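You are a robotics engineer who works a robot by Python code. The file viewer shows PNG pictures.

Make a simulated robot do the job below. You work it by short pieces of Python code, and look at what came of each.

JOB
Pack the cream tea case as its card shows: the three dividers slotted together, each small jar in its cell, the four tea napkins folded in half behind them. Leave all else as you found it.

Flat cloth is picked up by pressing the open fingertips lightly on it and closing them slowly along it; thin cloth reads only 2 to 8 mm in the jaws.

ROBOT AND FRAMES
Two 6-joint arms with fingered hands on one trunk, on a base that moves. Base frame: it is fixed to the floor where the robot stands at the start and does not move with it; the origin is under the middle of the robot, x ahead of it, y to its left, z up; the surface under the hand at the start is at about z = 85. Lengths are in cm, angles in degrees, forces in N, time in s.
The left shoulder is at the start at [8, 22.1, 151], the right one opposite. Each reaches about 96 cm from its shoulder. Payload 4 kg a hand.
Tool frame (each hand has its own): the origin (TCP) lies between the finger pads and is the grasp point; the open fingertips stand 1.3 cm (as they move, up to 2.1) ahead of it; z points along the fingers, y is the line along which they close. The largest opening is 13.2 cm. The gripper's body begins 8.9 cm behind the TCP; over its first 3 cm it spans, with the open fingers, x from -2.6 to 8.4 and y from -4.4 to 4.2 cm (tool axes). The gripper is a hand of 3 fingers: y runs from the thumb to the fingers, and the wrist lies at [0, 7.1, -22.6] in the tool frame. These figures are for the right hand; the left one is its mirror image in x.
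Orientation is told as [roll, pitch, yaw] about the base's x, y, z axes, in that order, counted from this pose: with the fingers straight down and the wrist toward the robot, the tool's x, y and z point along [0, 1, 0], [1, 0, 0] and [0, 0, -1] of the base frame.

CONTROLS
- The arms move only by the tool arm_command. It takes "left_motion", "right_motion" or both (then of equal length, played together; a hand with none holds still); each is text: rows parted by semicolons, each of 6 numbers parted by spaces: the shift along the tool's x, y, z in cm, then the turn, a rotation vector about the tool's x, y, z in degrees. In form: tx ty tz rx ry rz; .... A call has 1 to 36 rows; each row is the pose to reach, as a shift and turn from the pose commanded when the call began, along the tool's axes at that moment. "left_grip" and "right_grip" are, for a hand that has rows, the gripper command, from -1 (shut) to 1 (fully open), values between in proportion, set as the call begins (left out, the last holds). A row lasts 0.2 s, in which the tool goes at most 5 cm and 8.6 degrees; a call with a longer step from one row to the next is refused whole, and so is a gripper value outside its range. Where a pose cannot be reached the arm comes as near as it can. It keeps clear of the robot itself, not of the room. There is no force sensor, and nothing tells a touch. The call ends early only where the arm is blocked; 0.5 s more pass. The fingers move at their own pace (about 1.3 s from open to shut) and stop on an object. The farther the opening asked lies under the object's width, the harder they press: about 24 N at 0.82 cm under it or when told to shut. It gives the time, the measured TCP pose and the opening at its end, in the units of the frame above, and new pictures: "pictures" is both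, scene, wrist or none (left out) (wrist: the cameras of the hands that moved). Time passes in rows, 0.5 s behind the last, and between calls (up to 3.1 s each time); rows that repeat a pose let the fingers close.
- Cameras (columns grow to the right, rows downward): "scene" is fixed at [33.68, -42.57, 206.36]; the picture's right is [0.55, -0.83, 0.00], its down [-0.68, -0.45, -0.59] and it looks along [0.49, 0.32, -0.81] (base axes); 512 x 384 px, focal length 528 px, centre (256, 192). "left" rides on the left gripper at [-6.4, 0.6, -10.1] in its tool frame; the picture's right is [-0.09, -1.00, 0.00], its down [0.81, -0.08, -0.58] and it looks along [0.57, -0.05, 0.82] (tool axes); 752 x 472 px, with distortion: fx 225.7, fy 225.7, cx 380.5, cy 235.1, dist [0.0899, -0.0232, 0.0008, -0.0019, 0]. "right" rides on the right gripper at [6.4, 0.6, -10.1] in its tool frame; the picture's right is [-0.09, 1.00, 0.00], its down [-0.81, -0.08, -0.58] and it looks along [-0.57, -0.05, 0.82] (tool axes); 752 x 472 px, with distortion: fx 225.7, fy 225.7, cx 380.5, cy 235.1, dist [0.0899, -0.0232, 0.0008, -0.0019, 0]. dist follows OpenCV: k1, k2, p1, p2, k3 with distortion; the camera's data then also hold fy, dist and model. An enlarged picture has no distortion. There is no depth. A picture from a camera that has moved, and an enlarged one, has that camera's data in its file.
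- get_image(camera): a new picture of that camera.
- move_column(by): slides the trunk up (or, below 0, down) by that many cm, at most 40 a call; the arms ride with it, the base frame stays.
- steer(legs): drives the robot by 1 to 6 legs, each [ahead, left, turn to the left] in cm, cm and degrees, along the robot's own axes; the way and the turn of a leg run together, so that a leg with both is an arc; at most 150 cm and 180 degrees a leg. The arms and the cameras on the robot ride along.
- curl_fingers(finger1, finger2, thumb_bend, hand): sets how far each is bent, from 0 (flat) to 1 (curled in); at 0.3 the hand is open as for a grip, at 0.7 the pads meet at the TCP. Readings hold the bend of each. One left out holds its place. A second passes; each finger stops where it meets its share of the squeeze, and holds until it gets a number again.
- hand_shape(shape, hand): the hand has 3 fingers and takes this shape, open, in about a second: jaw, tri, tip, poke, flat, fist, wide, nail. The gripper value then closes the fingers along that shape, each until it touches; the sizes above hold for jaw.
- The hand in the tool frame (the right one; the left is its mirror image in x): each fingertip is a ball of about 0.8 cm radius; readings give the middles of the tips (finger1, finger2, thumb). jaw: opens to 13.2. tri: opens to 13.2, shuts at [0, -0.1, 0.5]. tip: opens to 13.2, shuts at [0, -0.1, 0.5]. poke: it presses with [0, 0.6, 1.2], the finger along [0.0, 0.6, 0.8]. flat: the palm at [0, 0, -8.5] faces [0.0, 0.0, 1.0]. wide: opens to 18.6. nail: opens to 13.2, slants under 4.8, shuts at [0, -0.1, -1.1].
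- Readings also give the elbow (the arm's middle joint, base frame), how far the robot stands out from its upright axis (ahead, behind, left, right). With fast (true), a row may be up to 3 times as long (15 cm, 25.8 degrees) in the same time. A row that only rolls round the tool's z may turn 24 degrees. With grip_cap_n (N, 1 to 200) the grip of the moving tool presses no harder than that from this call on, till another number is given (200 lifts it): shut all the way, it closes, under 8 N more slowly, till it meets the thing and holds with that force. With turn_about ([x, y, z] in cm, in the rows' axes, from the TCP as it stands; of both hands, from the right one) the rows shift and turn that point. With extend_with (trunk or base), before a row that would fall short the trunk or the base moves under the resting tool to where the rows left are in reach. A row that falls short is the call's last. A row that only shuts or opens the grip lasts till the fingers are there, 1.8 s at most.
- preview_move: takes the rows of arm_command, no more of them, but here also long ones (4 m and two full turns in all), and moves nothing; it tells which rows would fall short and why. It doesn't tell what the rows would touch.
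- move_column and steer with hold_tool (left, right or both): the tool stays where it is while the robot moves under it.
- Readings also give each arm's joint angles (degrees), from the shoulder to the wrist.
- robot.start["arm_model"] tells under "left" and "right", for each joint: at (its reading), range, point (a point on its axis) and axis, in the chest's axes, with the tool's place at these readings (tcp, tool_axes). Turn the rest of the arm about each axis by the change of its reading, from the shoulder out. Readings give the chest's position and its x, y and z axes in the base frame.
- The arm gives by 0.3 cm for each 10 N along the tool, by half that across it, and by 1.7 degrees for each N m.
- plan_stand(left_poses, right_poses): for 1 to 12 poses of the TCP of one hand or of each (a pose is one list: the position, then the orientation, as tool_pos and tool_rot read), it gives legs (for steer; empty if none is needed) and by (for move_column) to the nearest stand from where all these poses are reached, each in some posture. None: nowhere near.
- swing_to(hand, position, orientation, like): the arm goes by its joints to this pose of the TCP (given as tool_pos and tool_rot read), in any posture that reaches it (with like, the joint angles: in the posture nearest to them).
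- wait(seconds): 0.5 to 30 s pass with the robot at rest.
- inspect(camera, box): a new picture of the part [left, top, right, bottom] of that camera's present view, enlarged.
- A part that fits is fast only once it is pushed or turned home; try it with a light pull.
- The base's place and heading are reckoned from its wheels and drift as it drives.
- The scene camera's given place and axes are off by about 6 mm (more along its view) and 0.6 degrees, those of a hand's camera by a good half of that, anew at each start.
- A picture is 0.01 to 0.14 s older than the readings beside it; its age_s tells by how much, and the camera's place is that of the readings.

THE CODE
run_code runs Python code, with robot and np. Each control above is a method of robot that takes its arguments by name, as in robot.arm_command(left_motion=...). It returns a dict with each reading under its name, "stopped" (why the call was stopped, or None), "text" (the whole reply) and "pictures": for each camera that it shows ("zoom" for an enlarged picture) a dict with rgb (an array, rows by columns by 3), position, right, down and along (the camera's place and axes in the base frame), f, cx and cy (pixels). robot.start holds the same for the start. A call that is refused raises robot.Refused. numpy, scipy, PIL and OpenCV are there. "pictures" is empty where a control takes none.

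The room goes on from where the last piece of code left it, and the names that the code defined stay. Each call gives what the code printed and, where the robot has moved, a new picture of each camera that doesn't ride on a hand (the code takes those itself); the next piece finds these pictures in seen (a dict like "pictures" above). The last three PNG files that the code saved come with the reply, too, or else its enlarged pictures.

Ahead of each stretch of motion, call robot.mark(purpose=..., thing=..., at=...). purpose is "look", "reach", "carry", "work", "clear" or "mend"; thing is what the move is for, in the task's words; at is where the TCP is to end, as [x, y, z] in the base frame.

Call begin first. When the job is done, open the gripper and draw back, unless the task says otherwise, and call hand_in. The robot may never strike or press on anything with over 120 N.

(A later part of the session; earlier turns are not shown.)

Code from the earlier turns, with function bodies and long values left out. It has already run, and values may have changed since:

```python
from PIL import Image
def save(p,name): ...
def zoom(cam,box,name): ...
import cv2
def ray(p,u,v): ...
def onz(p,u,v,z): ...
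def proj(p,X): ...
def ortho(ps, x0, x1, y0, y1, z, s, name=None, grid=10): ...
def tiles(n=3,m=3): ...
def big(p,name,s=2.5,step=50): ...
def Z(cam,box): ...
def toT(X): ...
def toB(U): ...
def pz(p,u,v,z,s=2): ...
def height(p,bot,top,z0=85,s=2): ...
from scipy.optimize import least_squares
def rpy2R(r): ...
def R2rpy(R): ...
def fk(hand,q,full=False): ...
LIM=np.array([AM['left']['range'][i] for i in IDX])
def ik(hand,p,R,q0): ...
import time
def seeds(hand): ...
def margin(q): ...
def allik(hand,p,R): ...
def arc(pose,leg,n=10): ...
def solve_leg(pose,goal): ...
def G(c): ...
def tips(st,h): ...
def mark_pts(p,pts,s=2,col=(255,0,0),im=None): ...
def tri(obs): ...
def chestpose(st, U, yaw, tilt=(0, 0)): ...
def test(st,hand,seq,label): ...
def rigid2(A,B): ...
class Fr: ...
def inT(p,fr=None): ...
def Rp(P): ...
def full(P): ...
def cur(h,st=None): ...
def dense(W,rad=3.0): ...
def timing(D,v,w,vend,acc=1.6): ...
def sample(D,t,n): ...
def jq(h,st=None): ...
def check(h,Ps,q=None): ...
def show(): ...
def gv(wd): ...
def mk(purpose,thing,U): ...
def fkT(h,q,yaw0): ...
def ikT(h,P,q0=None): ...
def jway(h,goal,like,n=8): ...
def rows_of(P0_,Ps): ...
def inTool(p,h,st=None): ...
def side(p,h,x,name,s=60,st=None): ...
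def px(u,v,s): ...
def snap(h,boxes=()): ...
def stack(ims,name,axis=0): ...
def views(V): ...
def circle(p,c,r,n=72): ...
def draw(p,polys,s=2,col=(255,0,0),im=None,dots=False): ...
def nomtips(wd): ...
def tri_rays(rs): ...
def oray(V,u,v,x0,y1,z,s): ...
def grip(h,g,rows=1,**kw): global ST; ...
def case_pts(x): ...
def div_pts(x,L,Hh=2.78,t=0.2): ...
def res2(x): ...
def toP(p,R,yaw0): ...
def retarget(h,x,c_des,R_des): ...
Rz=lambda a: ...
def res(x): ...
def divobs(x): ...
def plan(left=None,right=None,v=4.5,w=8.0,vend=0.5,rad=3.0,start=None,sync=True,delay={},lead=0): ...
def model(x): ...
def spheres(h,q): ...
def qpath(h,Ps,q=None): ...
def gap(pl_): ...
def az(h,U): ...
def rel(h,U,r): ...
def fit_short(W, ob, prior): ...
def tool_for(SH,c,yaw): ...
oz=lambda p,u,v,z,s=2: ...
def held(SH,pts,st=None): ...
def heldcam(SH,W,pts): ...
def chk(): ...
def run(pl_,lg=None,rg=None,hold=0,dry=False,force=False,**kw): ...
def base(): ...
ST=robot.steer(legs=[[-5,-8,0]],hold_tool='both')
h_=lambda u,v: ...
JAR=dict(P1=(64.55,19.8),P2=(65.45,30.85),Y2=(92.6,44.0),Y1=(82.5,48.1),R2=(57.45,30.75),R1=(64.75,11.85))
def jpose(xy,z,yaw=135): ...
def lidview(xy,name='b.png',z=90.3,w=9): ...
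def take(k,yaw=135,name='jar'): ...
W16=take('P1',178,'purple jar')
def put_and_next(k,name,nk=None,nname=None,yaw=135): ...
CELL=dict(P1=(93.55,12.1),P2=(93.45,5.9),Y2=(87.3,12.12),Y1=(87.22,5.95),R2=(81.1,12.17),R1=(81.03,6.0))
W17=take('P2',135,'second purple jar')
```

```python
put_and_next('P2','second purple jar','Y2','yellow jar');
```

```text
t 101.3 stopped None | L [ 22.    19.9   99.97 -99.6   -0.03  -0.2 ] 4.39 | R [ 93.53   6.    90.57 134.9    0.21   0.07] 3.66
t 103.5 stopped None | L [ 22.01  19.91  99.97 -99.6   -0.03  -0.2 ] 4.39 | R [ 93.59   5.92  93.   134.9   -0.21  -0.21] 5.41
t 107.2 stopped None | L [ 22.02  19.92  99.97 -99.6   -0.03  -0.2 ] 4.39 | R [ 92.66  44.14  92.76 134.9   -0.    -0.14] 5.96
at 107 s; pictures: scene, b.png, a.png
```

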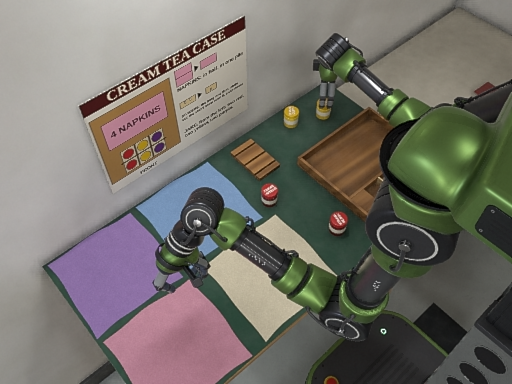

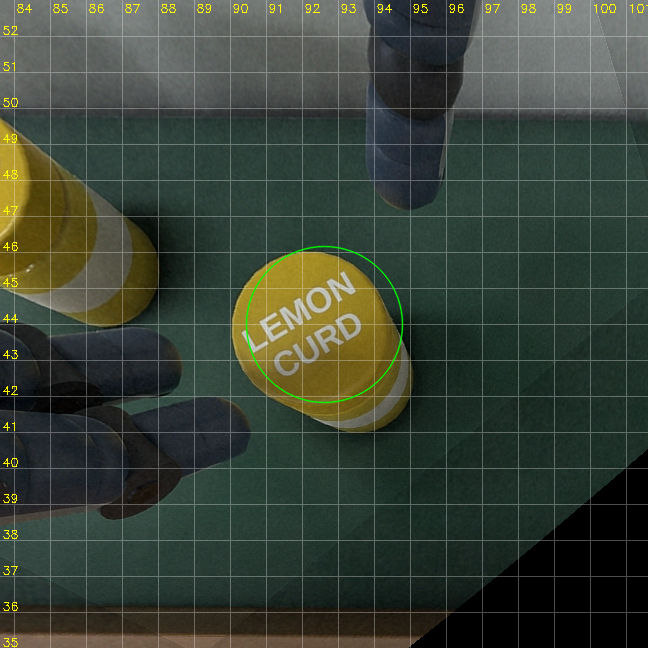

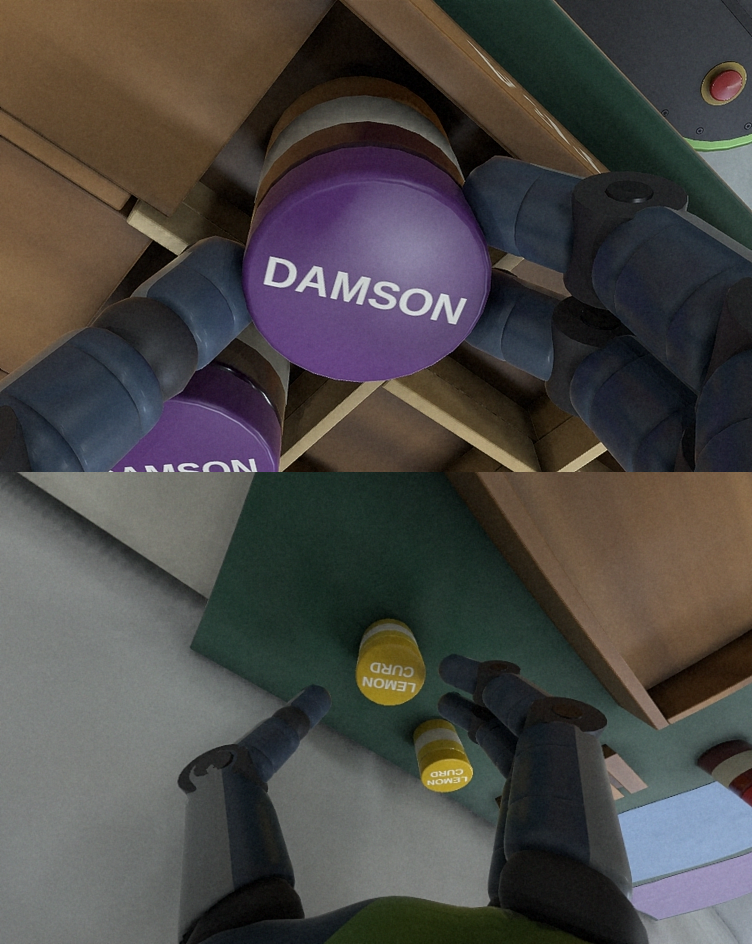

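```python
JAR['Y2']=(92.22,43.87); JAR['Y1']=(82.25,48.0)
W18=take('Y2',135,'yellow jar'); save(W18['p'],'a.png')
```

```text
t 108.3 stopped None | L [ 22.02  19.92  99.97 -99.6   -0.03  -0.2 ] 4.39 | R [ 92.3   43.97  90.13 134.9   -0.    -0.14] 5.96
t 109.4 stopped None | L [ 22.01  19.93  99.97 -99.6   -0.03  -0.2 ] 4.39 | R [ 92.31  43.98  90.12 134.9   -0.    -0.14] 3.91
[[1.26, 2.82, 0.5], [-1.17, 2.63, 0.47], [0.04, -2.57, 0.36]]
t 113.3 stopped None | L [ 22.02  19.92  99.97 -99.6   -0.03  -0.2 ] 4.39 | R [ 87.6   12.27  93.97 135.4   -0.14   0.28] 3.82
at 113 s; pictures: scene, b.png, a.png
```

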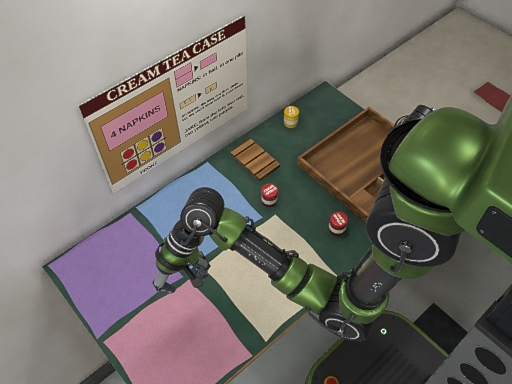

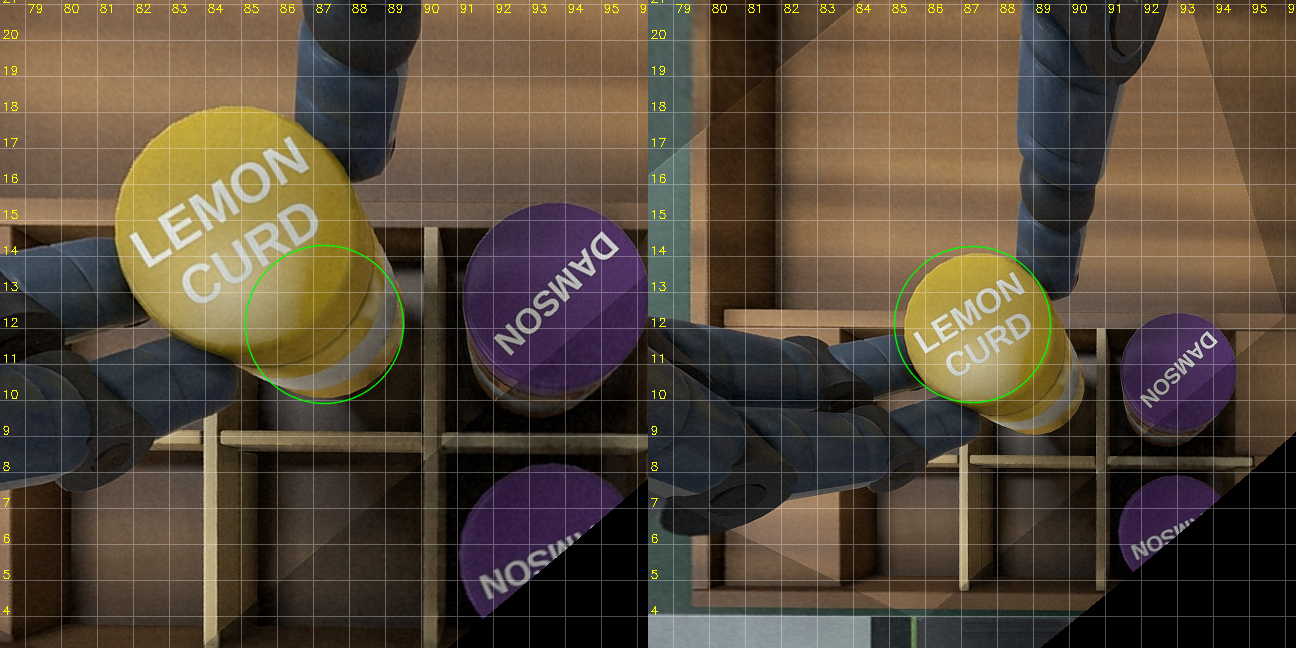

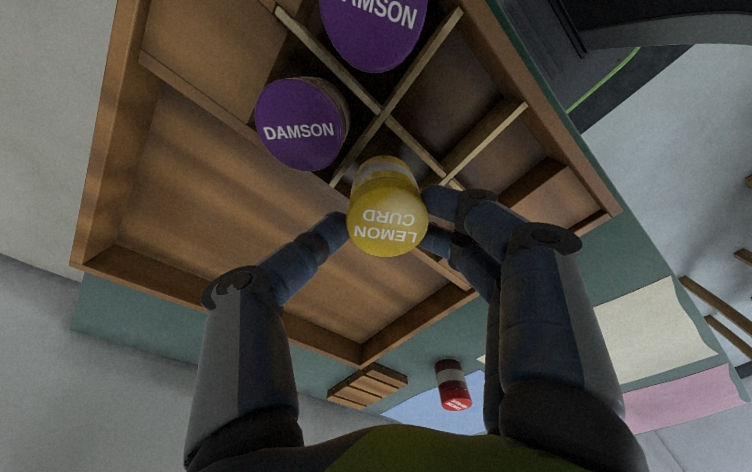

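```python
GZ=[90.12]
_take=take
def take(k,yaw=135,name='jar'):
    run(plan(right=[jpose(JAR[k],90.0,yaw)],v=2.2)); GZ[0]=cur('right')[2]
    grip('right',gv(3.2),grip_cap_n=14)
    assert 3.5<ST['right_width']<4.7, 'grip width'
    mk('carry',name,jpose(CELL[k],90.5)); c=CELL[k]
    p=plan(right=[jpose(JAR[k],97.5,yaw),jpose(c,97.5),jpose(c,94.0)],rad=2.5,v=4.2); g=gap(p).min(); assert g>4,g
    run(p)
    W=snap('right',[[250,110,520,330]]); 
    a=ortho(views(W),c[0]-9,c[0]+9,c[1]-9,c[1]+9,88.35,36,grid=1); cv2.circle(a,(324,324),int(2.2*36),(0,255,0),1,cv2.LINE_AA)
    b=ortho(views(W),c[0]-9,c[0]+9,c[1]-9,c[1]+9,94.3,36,grid=1); cv2.circle(b,(324,324),int(2.17*36),(0,255,0),1,cv2.LINE_AA)
    stack([a,b],'b.png',1); return W
def put_and_next(k,name,nk=None,nname=None,yaw=135):
    c=CELL[k]
    run(plan(right=[jpose(c,GZ[0]+0.45)],v=2.0))
    W=snap('right',[[300,130,480,290]])
    mk('clear',name,jpose(c,96))
    run(plan(right=[jpose(c,93.2)],v=3,lead=2,vend=2),rg=gv(5.4))
    if nk:
        mk('reach',nname,jpose(JAR[nk],90,yaw))
        p=plan(right=[jpose(c,96),jpose(JAR[nk],96,yaw),jpose(JAR[nk],92.8,yaw)],rad=3); g=gap(p).min(); assert g>4,g
        run(p,rg=gv(6.0))
        W2=lidview(JAR[nk]); stack([W['z'][0],W2['p']],'a.png')
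    return W
put_and_next('Y2','yellow jar','Y1','second yellow jar',130);
```

```text
t 114.4 stopped None | L [ 22.01  19.92  99.98 -99.6   -0.03  -0.2 ] 4.39 | R [ 87.41  12.23  90.71 134.8    0.21   0.07] 3.82
t 116.6 stopped None | L [ 22.02  19.92  99.97 -99.6   -0.03  -0.2 ] 4.39 | R [ 87.43  12.18  93.06 134.8    0.07   0.07] 5.38
t 120.2 stopped None | L [ 22.02  19.92  99.97 -99.6   -0.03  -0.2 ] 4.39 | R [ 82.12  48.11  92.62 130.4   -0.23  -0.19] 5.96
at 120 s; pictures: scene, b.png, a.png
```

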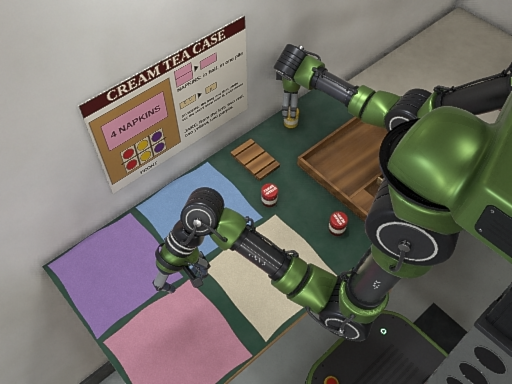

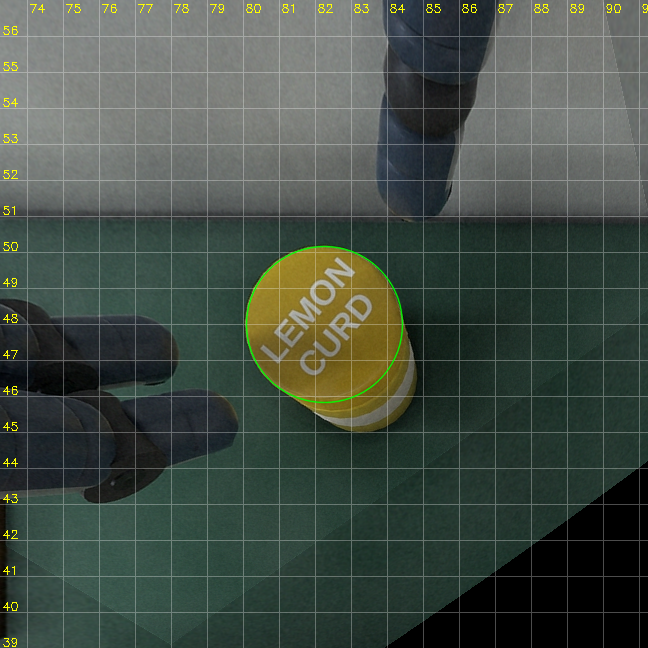

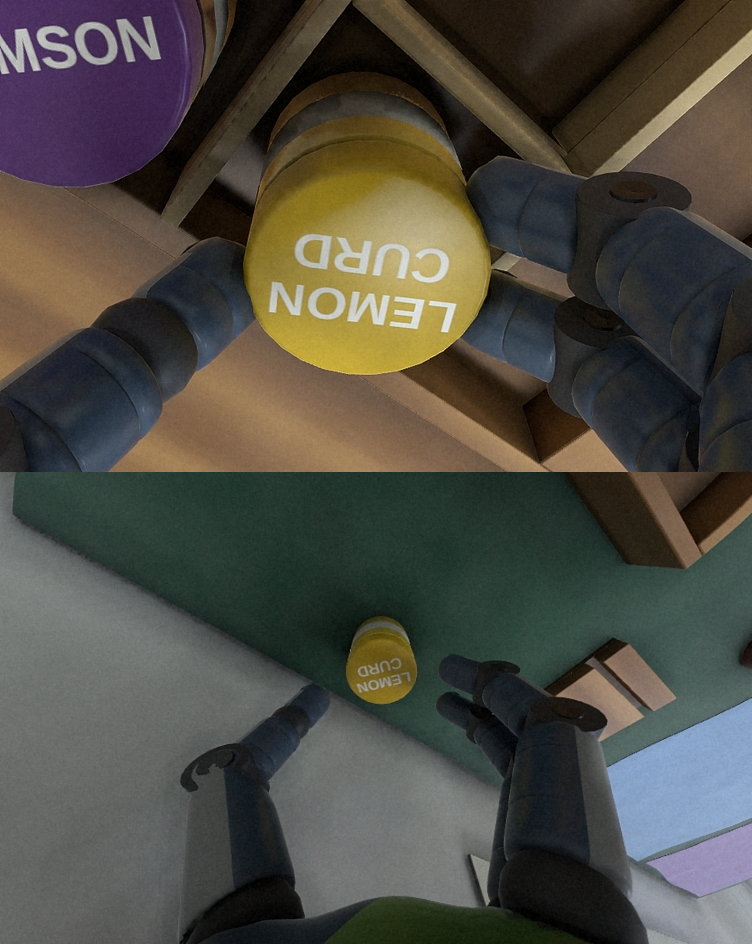

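```python
CELL['Y1']=(87.15,5.92)
W19=take('Y1',130,'second yellow jar'); save(W19['p'],'a.png')
```

```text
t 121.5 stopped None | L [ 22.01  19.92  99.97 -99.6   -0.03  -0.2 ] 4.39 | R [ 82.38  48.05  90.08 129.9    0.14  -0.01] 5.96
t 122.6 stopped None | L [ 22.02  19.94  99.97 -99.6   -0.03  -0.2 ] 4.39 | R [ 82.43  48.07  90.07 129.9   -0.06   0.08] 3.82
[[1.23, 2.74, 0.55], [-1.24, 2.6, 0.43], [-0.1, -2.67, 0.23]]
t 126.8 stopped None | L [ 22.02  19.92  99.97 -99.6   -0.03  -0.2 ] 4.39 | R [ 87.21   6.01  93.92 134.9   -0.    -0.14] 3.75
at 127 s; pictures: scene, b.png, a.png
```

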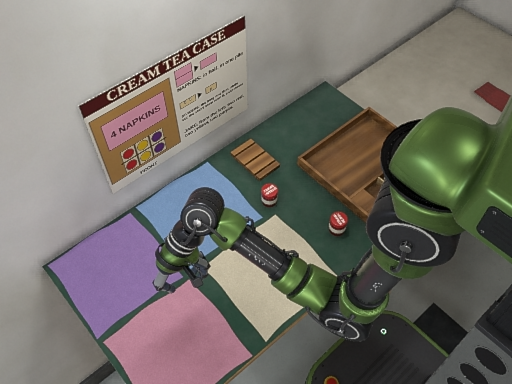

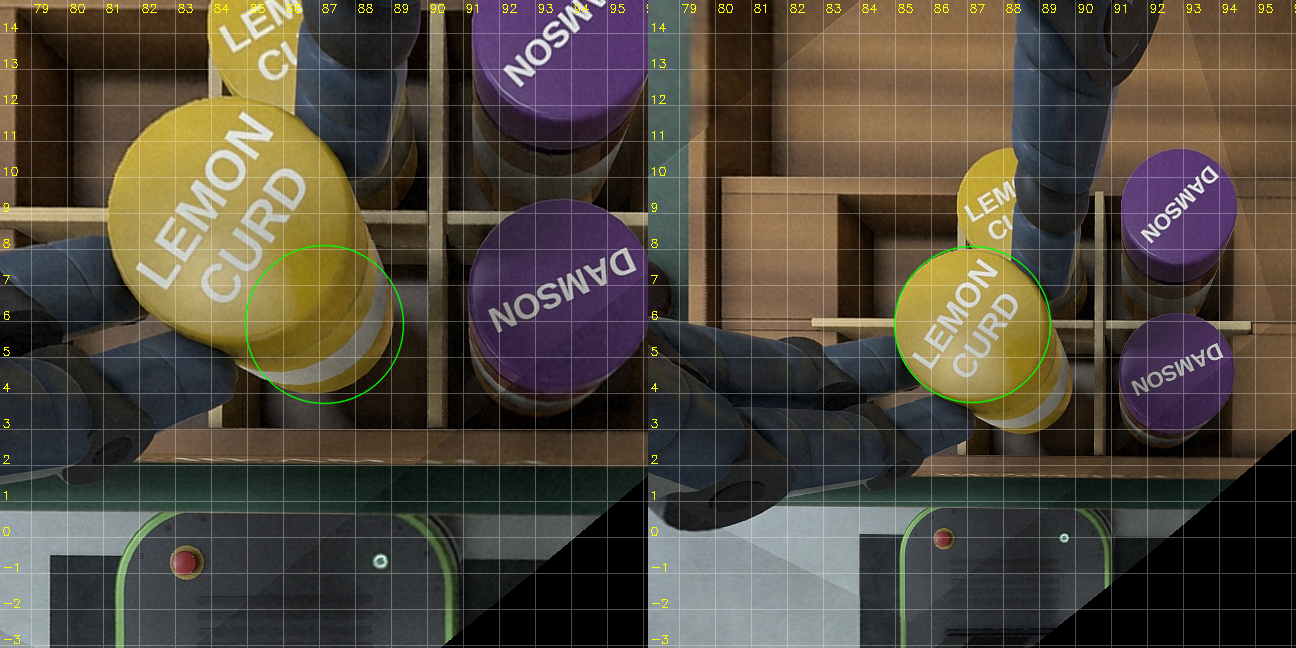

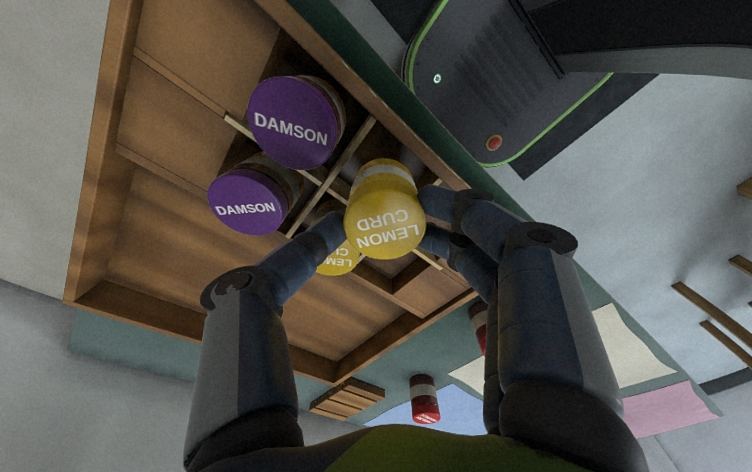

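```python
JAR['R2']=(57.5,30.7)
put_and_next('Y1','second yellow jar','R2','red jar',140);
```

```text
t 127.8 stopped None | L [ 21.99  19.91  99.97 -99.6   -0.03  -0.2 ] 4.39 | R [ 87.23   6.14  90.63 134.8    0.14  -0.14] 3.75
t 130.0 stopped None | L [ 22.01  19.92  99.97 -99.6   -0.03  -0.2 ] 4.39 | R [ 87.3    5.96  93.05 135.4    0.     0.  ] 5.41
t 133.7 stopped None | L [ 21.97  19.92  99.96 -99.6   -0.03  -0.2 ] 4.39 | R [ 57.62  30.87  92.99 139.8   -0.23   0.19] 6.0
at 134 s; pictures: scene, b.png, a.png
```

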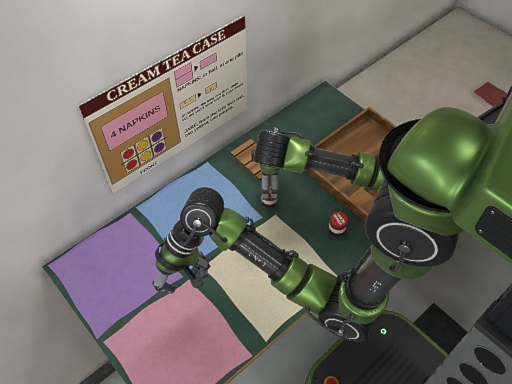

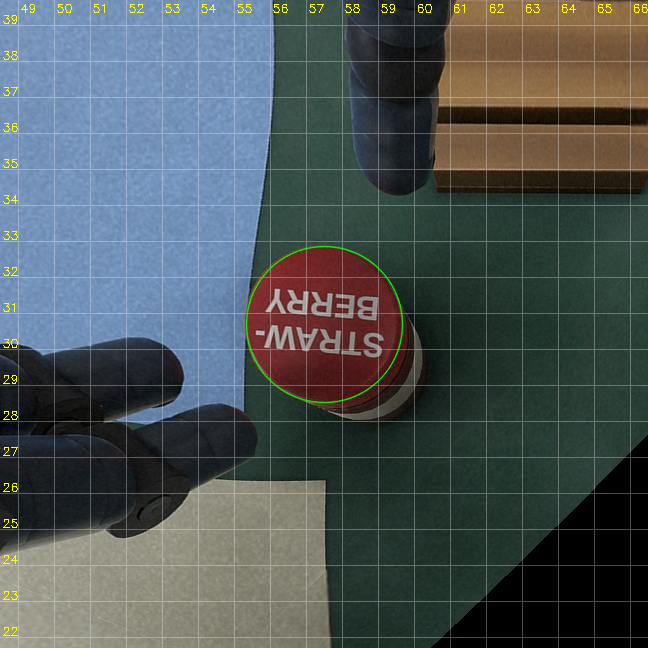

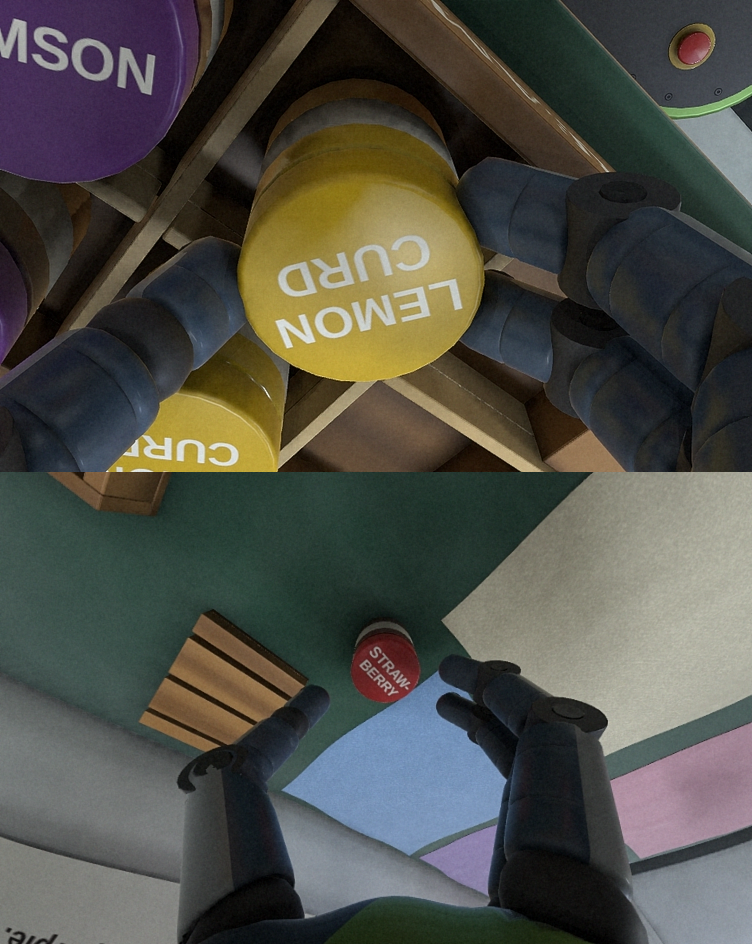

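```python
CELL['R2']=(81.02,12.1); CELL['R1']=(80.97,5.98)
W20=take('R2',140,'red jar'); save(W20['p'],'a.png')
```

```text
t 134.8 stopped None | L [ 21.97  19.92  99.95 -99.6   -0.03  -0.2 ] 4.39 | R [ 57.61  30.86  89.98 139.8    0.41   0.18] 6.0
t 135.8 stopped None | L [ 21.97  19.93  99.95 -99.6   -0.03  -0.2 ] 4.39 | R [ 57.6   30.86  89.98 139.8    0.33   0.24] 3.91
[[1.21, 2.74, 0.5], [-1.21, 2.48, 0.46], [0.04, -2.62, 0.33]]
t 139.4 stopped None | L [ 22.02  19.92  99.97 -99.6   -0.03  -0.2 ] 4.39 | R [ 81.31  12.32  94.16 135.2    0.07  -0.21] 3.86
at 139 s; pictures: scene, b.png, a.png
```

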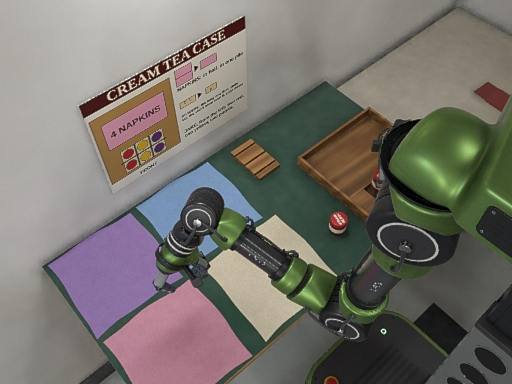

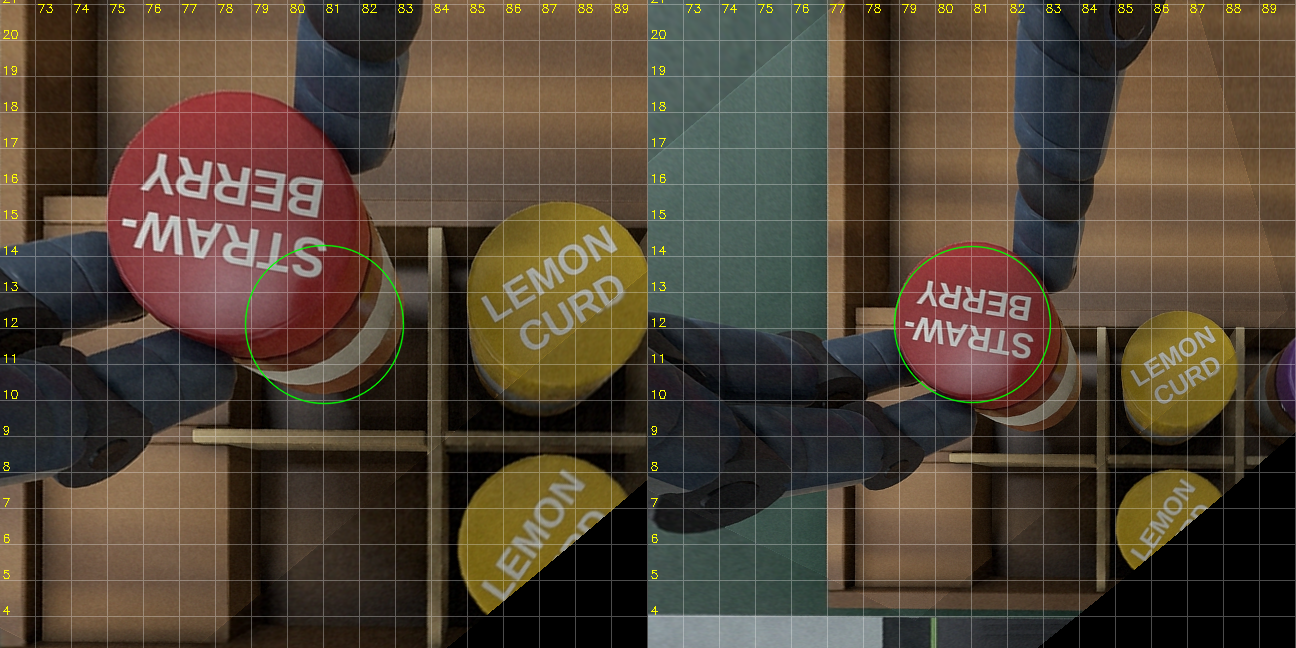

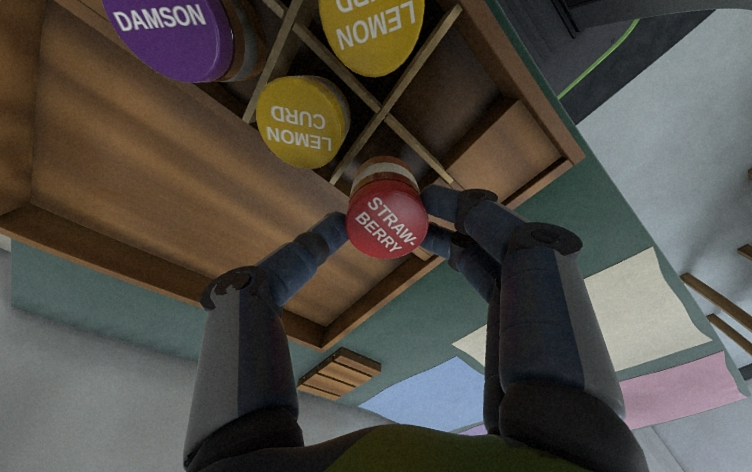

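```python
JAR['R1']=(64.8,12.0)
put_and_next('R2','red jar','R1','second red jar',142);
```

```text
t 140.8 stopped None | L [ 22.02  19.9   99.96 -99.6   -0.03  -0.2 ] 4.39 | R [ 81.05  12.19  90.54 135.2   -0.21   0.07] 3.86
t 143.1 stopped None | L [ 22.02  19.91  99.97 -99.6   -0.03  -0.2 ] 4.39 | R [ 81.09  12.19  93.06 134.7    0.07  -0.07] 5.36
t 145.1 stopped None | L [ 22.01  19.92  99.96 -99.6   -0.03  -0.2 ] 4.39 | R [ 64.92  12.04  92.78 142.    -0.14  -0.02] 5.93
at 145 s; pictures: scene, b.png, a.png
```

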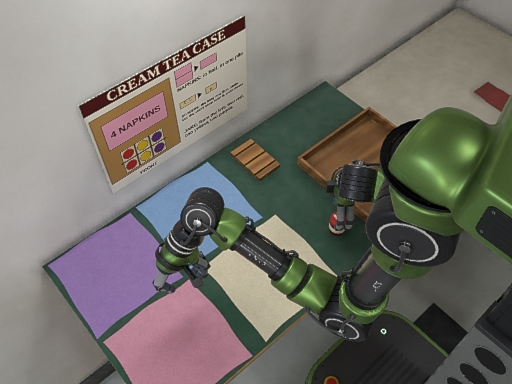

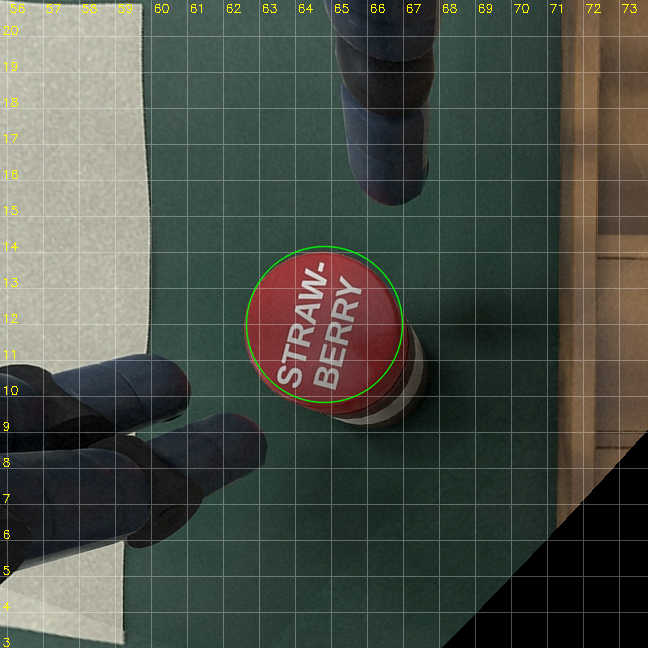

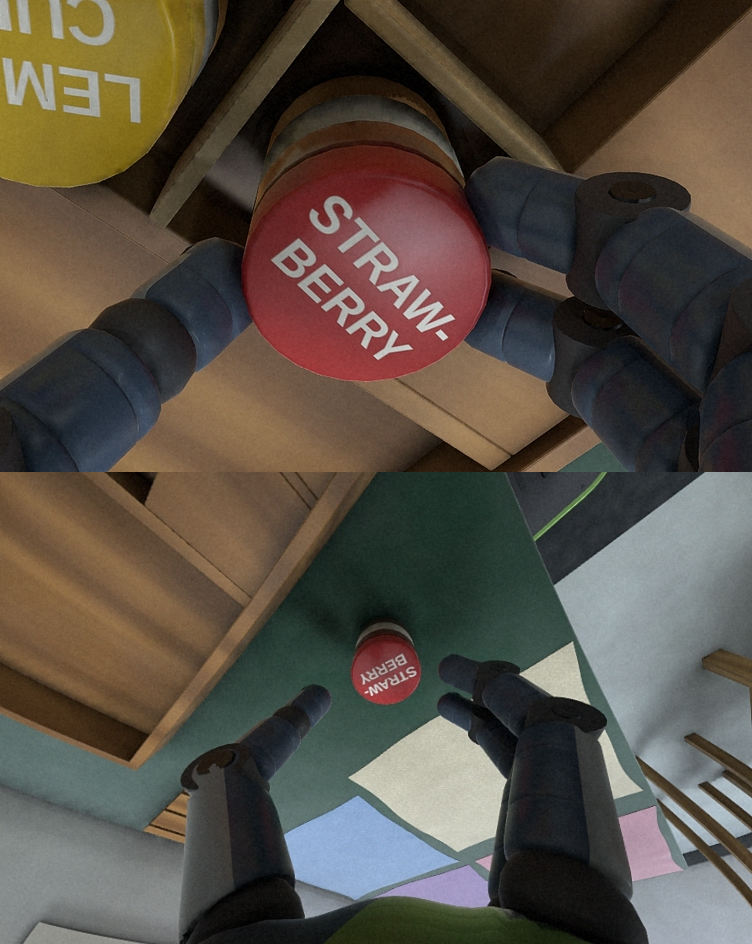

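```python
JAR['R1']=(64.8,11.85)
W21=take('R1',142,'second red jar'); save(W21['p'],'a.png')
```

```text
t 146.2 stopped None | L [ 22.    19.93  99.97 -99.6   -0.03  -0.2 ] 4.39 | R [ 64.88  11.96  90.05 142.    -0.08   0.06] 5.93
t 147.3 stopped None | L [ 22.    19.93  99.97 -99.6   -0.03  -0.2 ] 4.39 | R [ 64.91  12.    89.98 142.    -0.08   0.06] 3.91
[[1.14, 2.82, 0.5], [-1.19, 2.6, 0.55], [0.01, -2.58, 0.33]]
t 149.8 stopped None | L [ 22.01  19.93  99.97 -99.6   -0.03  -0.2 ] 4.39 | R [ 81.1    6.11  94.   135.2    0.14   0.14] 3.86
at 150 s; pictures: scene, b.png, a.png
```

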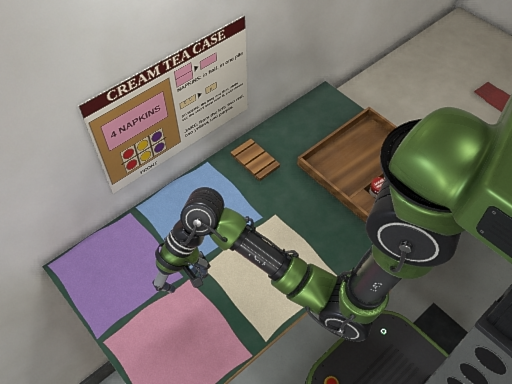

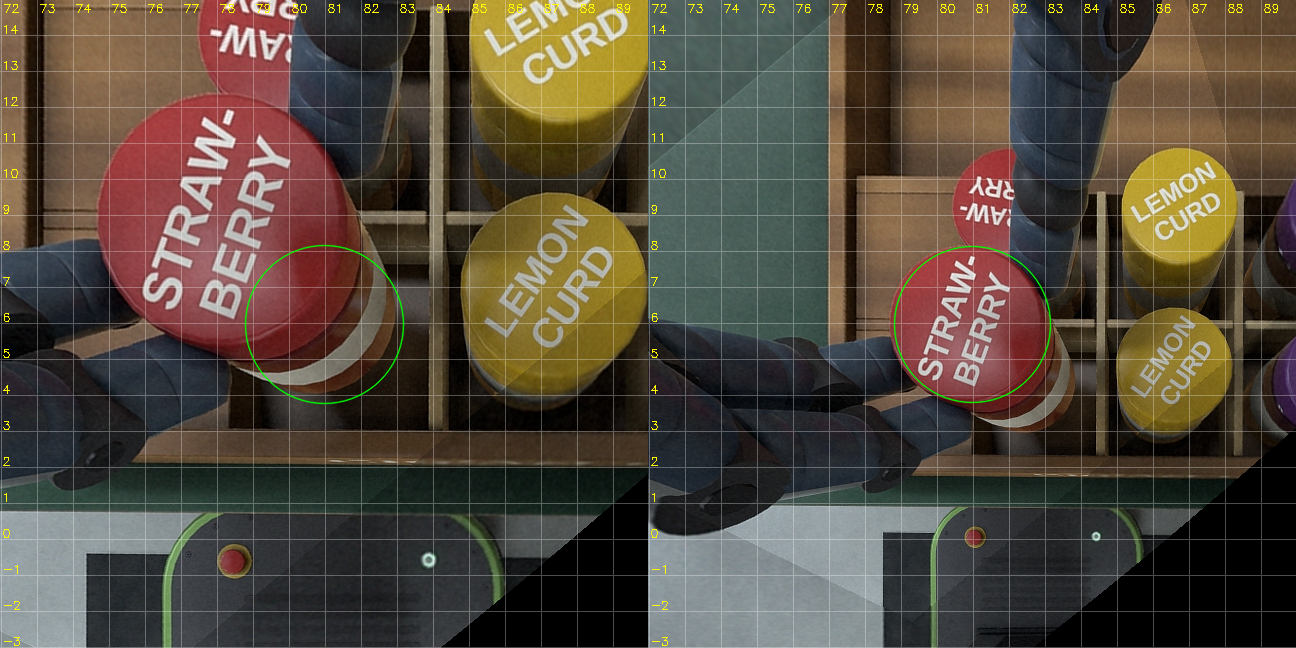

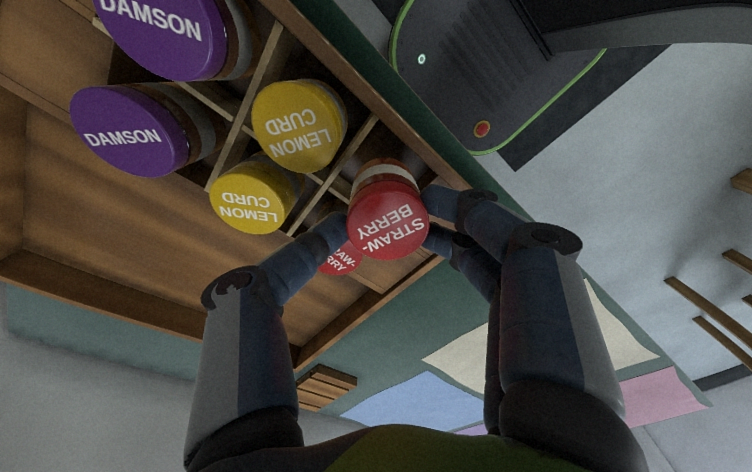

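```python
W=put_and_next('R1','second red jar')
W22=snap('right',[[100,0,520,300]]); save(W22['z'][0],'a.png')
L22=snap('left',[[60,150,330,320],[300,150,570,320],[500,150,752,320]]); save(L22['p'],'b.png')
ortho(views(L22),-2,58,-2,55,85.3,22,'c.png',grid=5);
```

```text
t 150.9 stopped None | L [ 22.02  19.92  99.97 -99.6   -0.03  -0.2 ] 4.39 | R [ 81.04   6.11  90.56 135.2    0.14   0.14] 3.86
t 153.1 stopped None | L [ 22.01  19.92  99.97 -99.6   -0.03  -0.2 ] 4.39 | R [ 81.11   6.09  93.13 134.7   -0.21  -0.21] 5.36
at 153 s; pictures: scene, a.png, b.png, c.png
```

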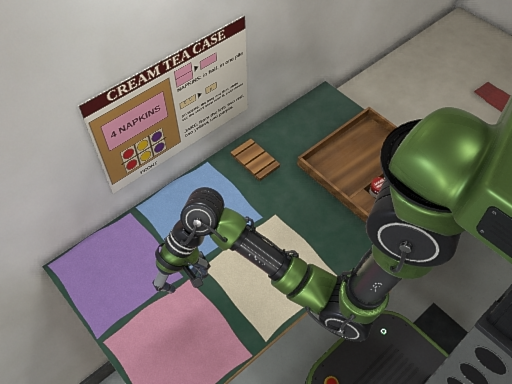

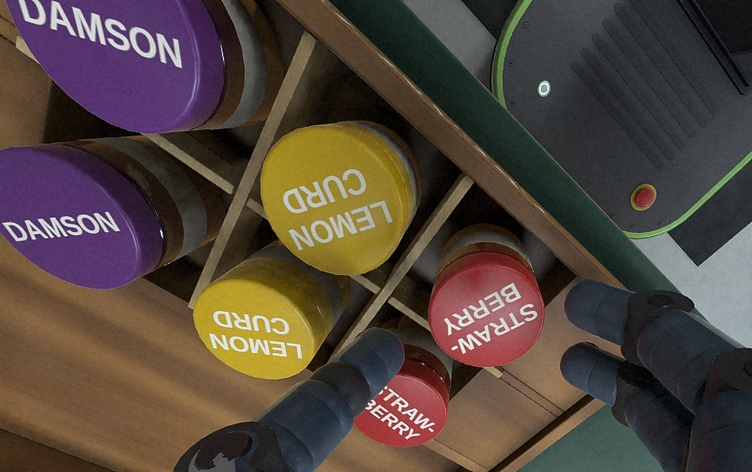

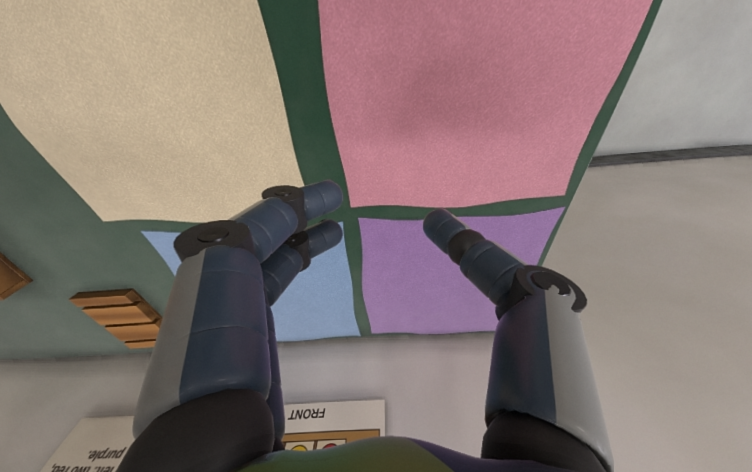

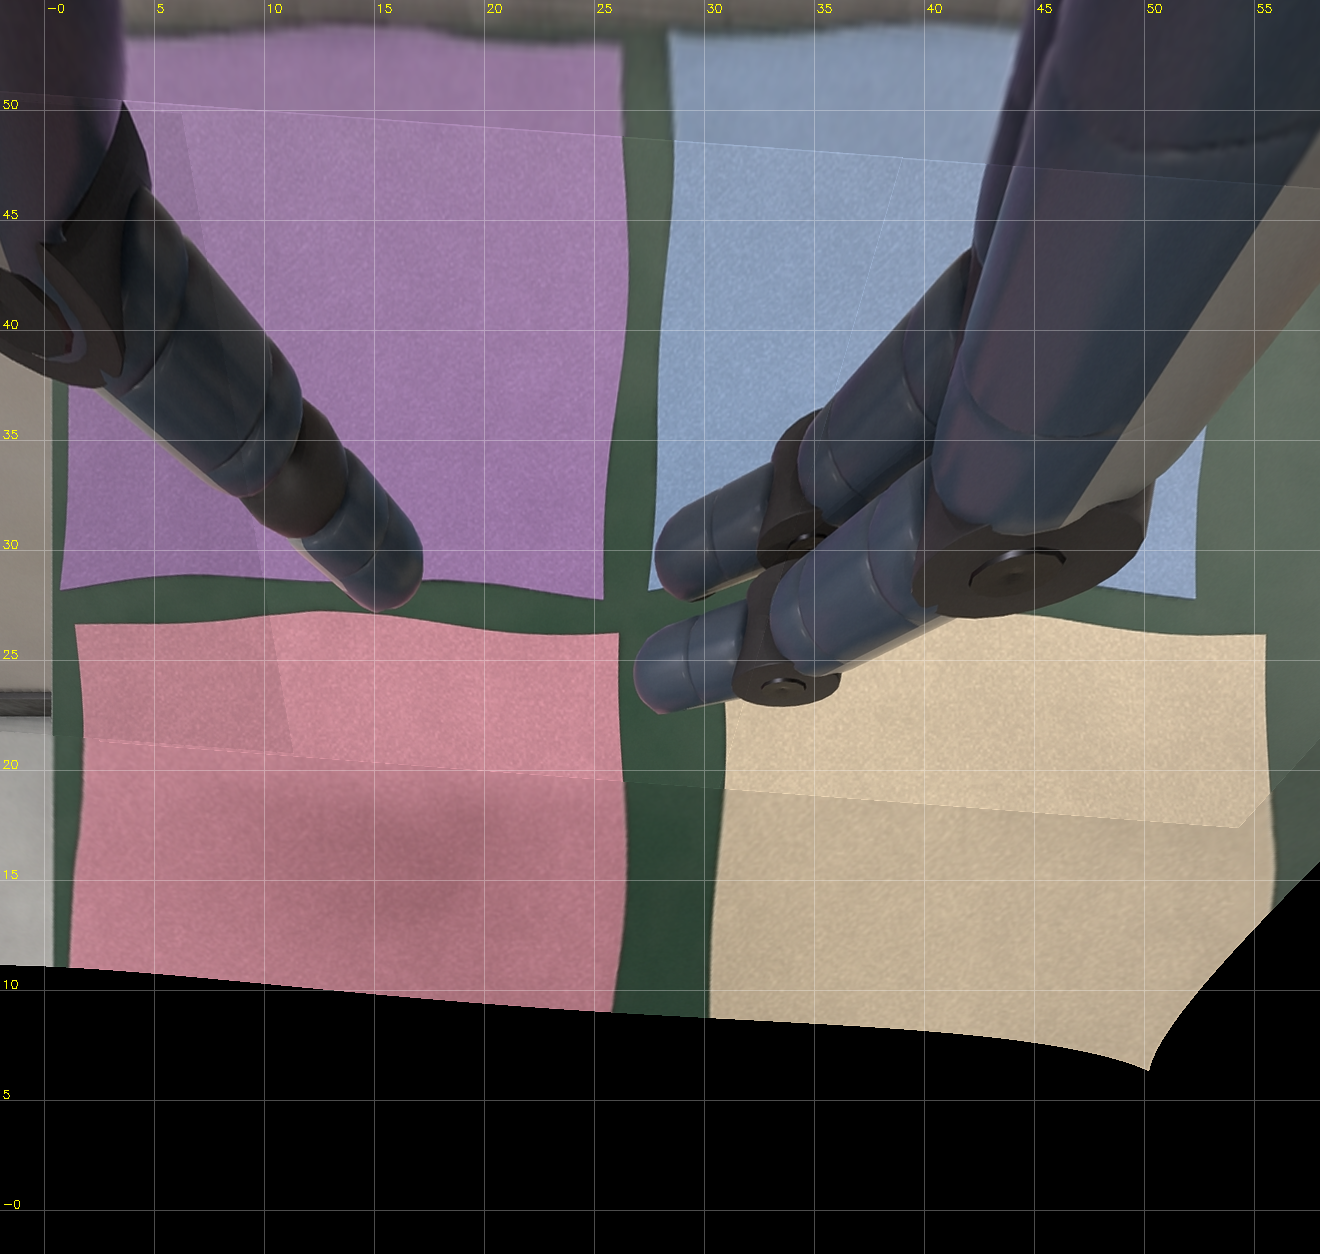

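```python
def edge_profile(V,u0,u1,v0,v1,z=85.3,s=40,axis=0):
    im=ortho(views(V)[1:],u0,u1,v0,v1,z,s,grid=0).astype(float)
    r=im[...,0]; 
    if axis==1: r=r.T
    lo=np.median(r[:8],axis=0); hi=np.median(r[-8:],axis=0)
    return ((r-lo)/(hi-lo)).clip(0,1).sum(0)/s
e=edge_profile(L22,2,25.5,25.3,27.6)
from scipy.ndimage import gaussian_filter1d as gf
d=gf(e,10,order=1)*40
img=np.full((400,len(d),3),255,np.uint8)
cv2.polylines(img,[np.c_[np.arange(len(d)),200-d*1200].astype(np.int32)],False,(0,0,0),1)
for x in range(0,len(d),40): cv2.line(img,(x,390),(x,400),(255,0,0),1)
Image.fromarray(img).save('a.png')
def cp(st,P):
    P=full(P); M=np.array([[0,1,0],[-1,0,0],[0,0,1.]]); return M@(P[:3]-np.array([st[0],st[1]+1.2,st[2]])),M@Rp(P)
def elbow_ok(h,q):
    e=fk(h,q,True)[2][2]; return np.hypot(max(e[0]+6,0),max(abs(e[1])-12,0))
def track(st,h,seq,q0=None,n=3):
    sols=allik(h,*cp(st,seq[0])) if q0 is None else [q0]; best=None
    for q in sols:
        m=margin(q); ok=True; qs=[q]; eb=elbow_ok(h,q); bad=None
        for i,(a,b) in enumerate(zip(seq[:-1],seq[1:])):
            for t in np.linspace(0,1,n+1)[1:]:
                q,e=ik(h,*cp(st,full(a)*(1-t)+full(b)*t),q); m=min(m,margin(q)); eb=min(eb,elbow_ok(h,q))
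                if e>0.05 and ok: ok=False; bad=i+1
            qs.append(q)
        c=(ok,m,eb,bad,np.round(qs).astype(int))
        if best is None or c[:2]>best[:2]: best=c
    return best
def rep(b): return 'no start' if b is None else 'ok=%s m=%.0f elbow=%.0f bad=%s'%b[:4]
for st in [(50,-20,147),(55,-22,150)]:
  for nm,uc in [('cream',43),('pink',13.7)]:
    for h,du in [('left',-8.7),('right',8.7)]:
      for yaw in [-90,90]:
        tv=(-15 if h=='left' else 0) if yaw==-90 else 0
        seq=[[uc+du,24.5,86.5,yaw,0,0],[uc+du,22,100,yaw,25,0],[uc+du,24,114,yaw,45,0],[87.4+du,31,114,yaw,45,tv],[87.4+du,19,98,yaw,35,tv],[87.4+du,29,88,yaw,15,tv]]
        print(st,nm,h,yaw,rep(track(st,h,seq)))
```

```text
(50, -20, 147) cream left -90 ok=False m=0 elbow=15 bad=3
(50, -20, 147) cream left 90 ok=False m=0 elbow=11 bad=2
(50, -20, 147) cream right -90 ok=False m=0 elbow=12 bad=3
(50, -20, 147) cream right 90 no start
(50, -20, 147) pink left -90 ok=False m=0 elbow=13 bad=2
(50, -20, 147) pink left 90 no start
(50, -20, 147) pink right -90 ok=False m=0 elbow=14 bad=3
(50, -20, 147) pink right 90 no start
(55, -22, 150) cream left -90 ok=True m=1 elbow=14 bad=None
(55, -22, 150) cream left 90 ok=True m=4 elbow=10 bad=None
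(55, -22, 150) cream right -90 ok=True m=2 elbow=13 bad=None
(55, -22, 150) cream right 90 ok=False m=0 elbow=5 bad=1
(55, -22, 150) pink left -90 ok=True m=4 elbow=13 bad=None
(55, -22, 150) pink left 90 ok=False m=0 elbow=13 bad=1
(55, -22, 150) pink right -90 no start
(55, -22, 150) pink right 90 no start
at 153 s; pictures: a.png
```

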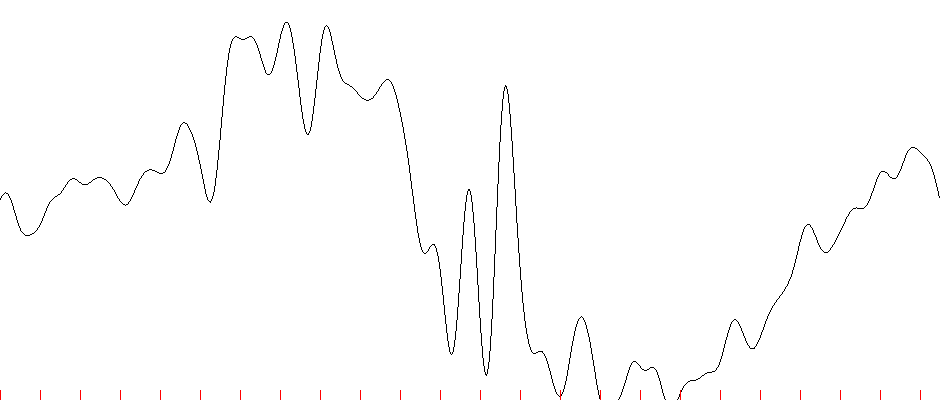

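```python
def soft(st,h,P,q0,wts=(1,1,1),mg=12):
    # position exact; yaw, tu, tv as near as the joint margins allow
    P=full(P); p,R=cp(st,P); M=np.array([[0,1,0],[-1,0,0],[0,0,1.]])
    def f(q):
        pp,RR=fk(h,q); Q=toP(np.zeros(3),M.T@RR,P[3]); d=Q[3:]-P[3:]
        return np.r_[(pp-p)*30,d*np.array(wts),np.maximum(0,mg-(q-LIM[:,0]))*10,np.maximum(0,mg-(LIM[:,1]-q))*10,max(0,22-q[2])*10]
    s=least_squares(f,q0,max_nfev=40,xtol=1e-4); pp,RR=fk(h,s.x)
    return toP(P[:3],M.T@RR,P[3]),s.x,np.linalg.norm(pp-p)
t0=time.time()
for st in [(57,-23.5,147),(57,-23.5,157),(63,-23.5,152)]:
    print(st)
    for h,du,yaw,q in [('left',-8.7,90,[-30,20,80,35,-80,120]),('left',-8.7,-90,[-30,20,80,-35,-80,-60]),('right',8.7,-90,[0,20,80,35,-80,90])]:
        out=[]; q=np.array(q,float)
        if h=='left':
            so=allik(h,*cp(st,[87.4+du,25,100,yaw,35,-15])); q=[s for s in so if s[4]<0][0] if so else q
        for P in [[43+du,24.5,86.5,yaw,0,0],[43+du,24,114,yaw,20,0],[87.4+du,31,114,yaw,20,0],[87.4+du,19,98,yaw,10,0],[87.4+du,29.5,87.5,yaw,0,0],[87.4+du,20,87.5,yaw,0,0]][::-1]:
            Q,q,e=soft(st,h,P,q,(2,1,1.5)); out.append('%s%s'%(np.round(Q[3:]).astype(int),'!%.1f'%e if e>0.2 else ''))
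        print('  ',h,yaw,*out[::-1])
print(time.time()-t0)
```

```text
(57, -23.5, 147)
   left 90 [90  0  0] [ 96  36 -16] [90 20  0] [90 10  0] [90  0  0] [90  0  0]
   left -90 [-90   0   0] [-96  34  17] [-131  -18    4]!1.1 [-115  -43  -18]!0.8 [-91  11  -9] [-94  12 -13]
   right -90 [-90   0   0] [-90  20   0] [-96  47  -5] [-94  31 -12] [-92   8  -3] [-93  14  -8]
(57, -23.5, 157)
   left 90 [90  0  0] [91 25  1] [90 20  0] [90 10  0] [91 10 -3] [90  0  0]
   left -90 [-90   0   0] [-91  24   0] [-110  -12   -5]!0.6 [-95  -5  -1]!0.3 [-92  22 -25]!0.3 [-91  11 -12]
   right -90 [-90   0   0] [-90  20   0] [-93  36  -5] [-92  20  -6] [-90   0   0] [-90   0   0]
(63, -23.5, 152)
   left 90 [90  0  0] [94 38  2] [90 20  0] [90 10  0] [90  0  0] [90  0  0]
   left -90 [-90   0   0] [-91  24   2] [-128  -33   -3]!1.2 [-111  -44  -15]!0.7 [-91   9  -6] [-90  -2   1]
   right -90 [-90   0   0] [-90  20   0] [-94  38  -3] [-92  21  -5] [-90   0   0] [-91   3  -2]
2.8052191734313965
at 153 s; pictures: none, as the robot has not moved
```

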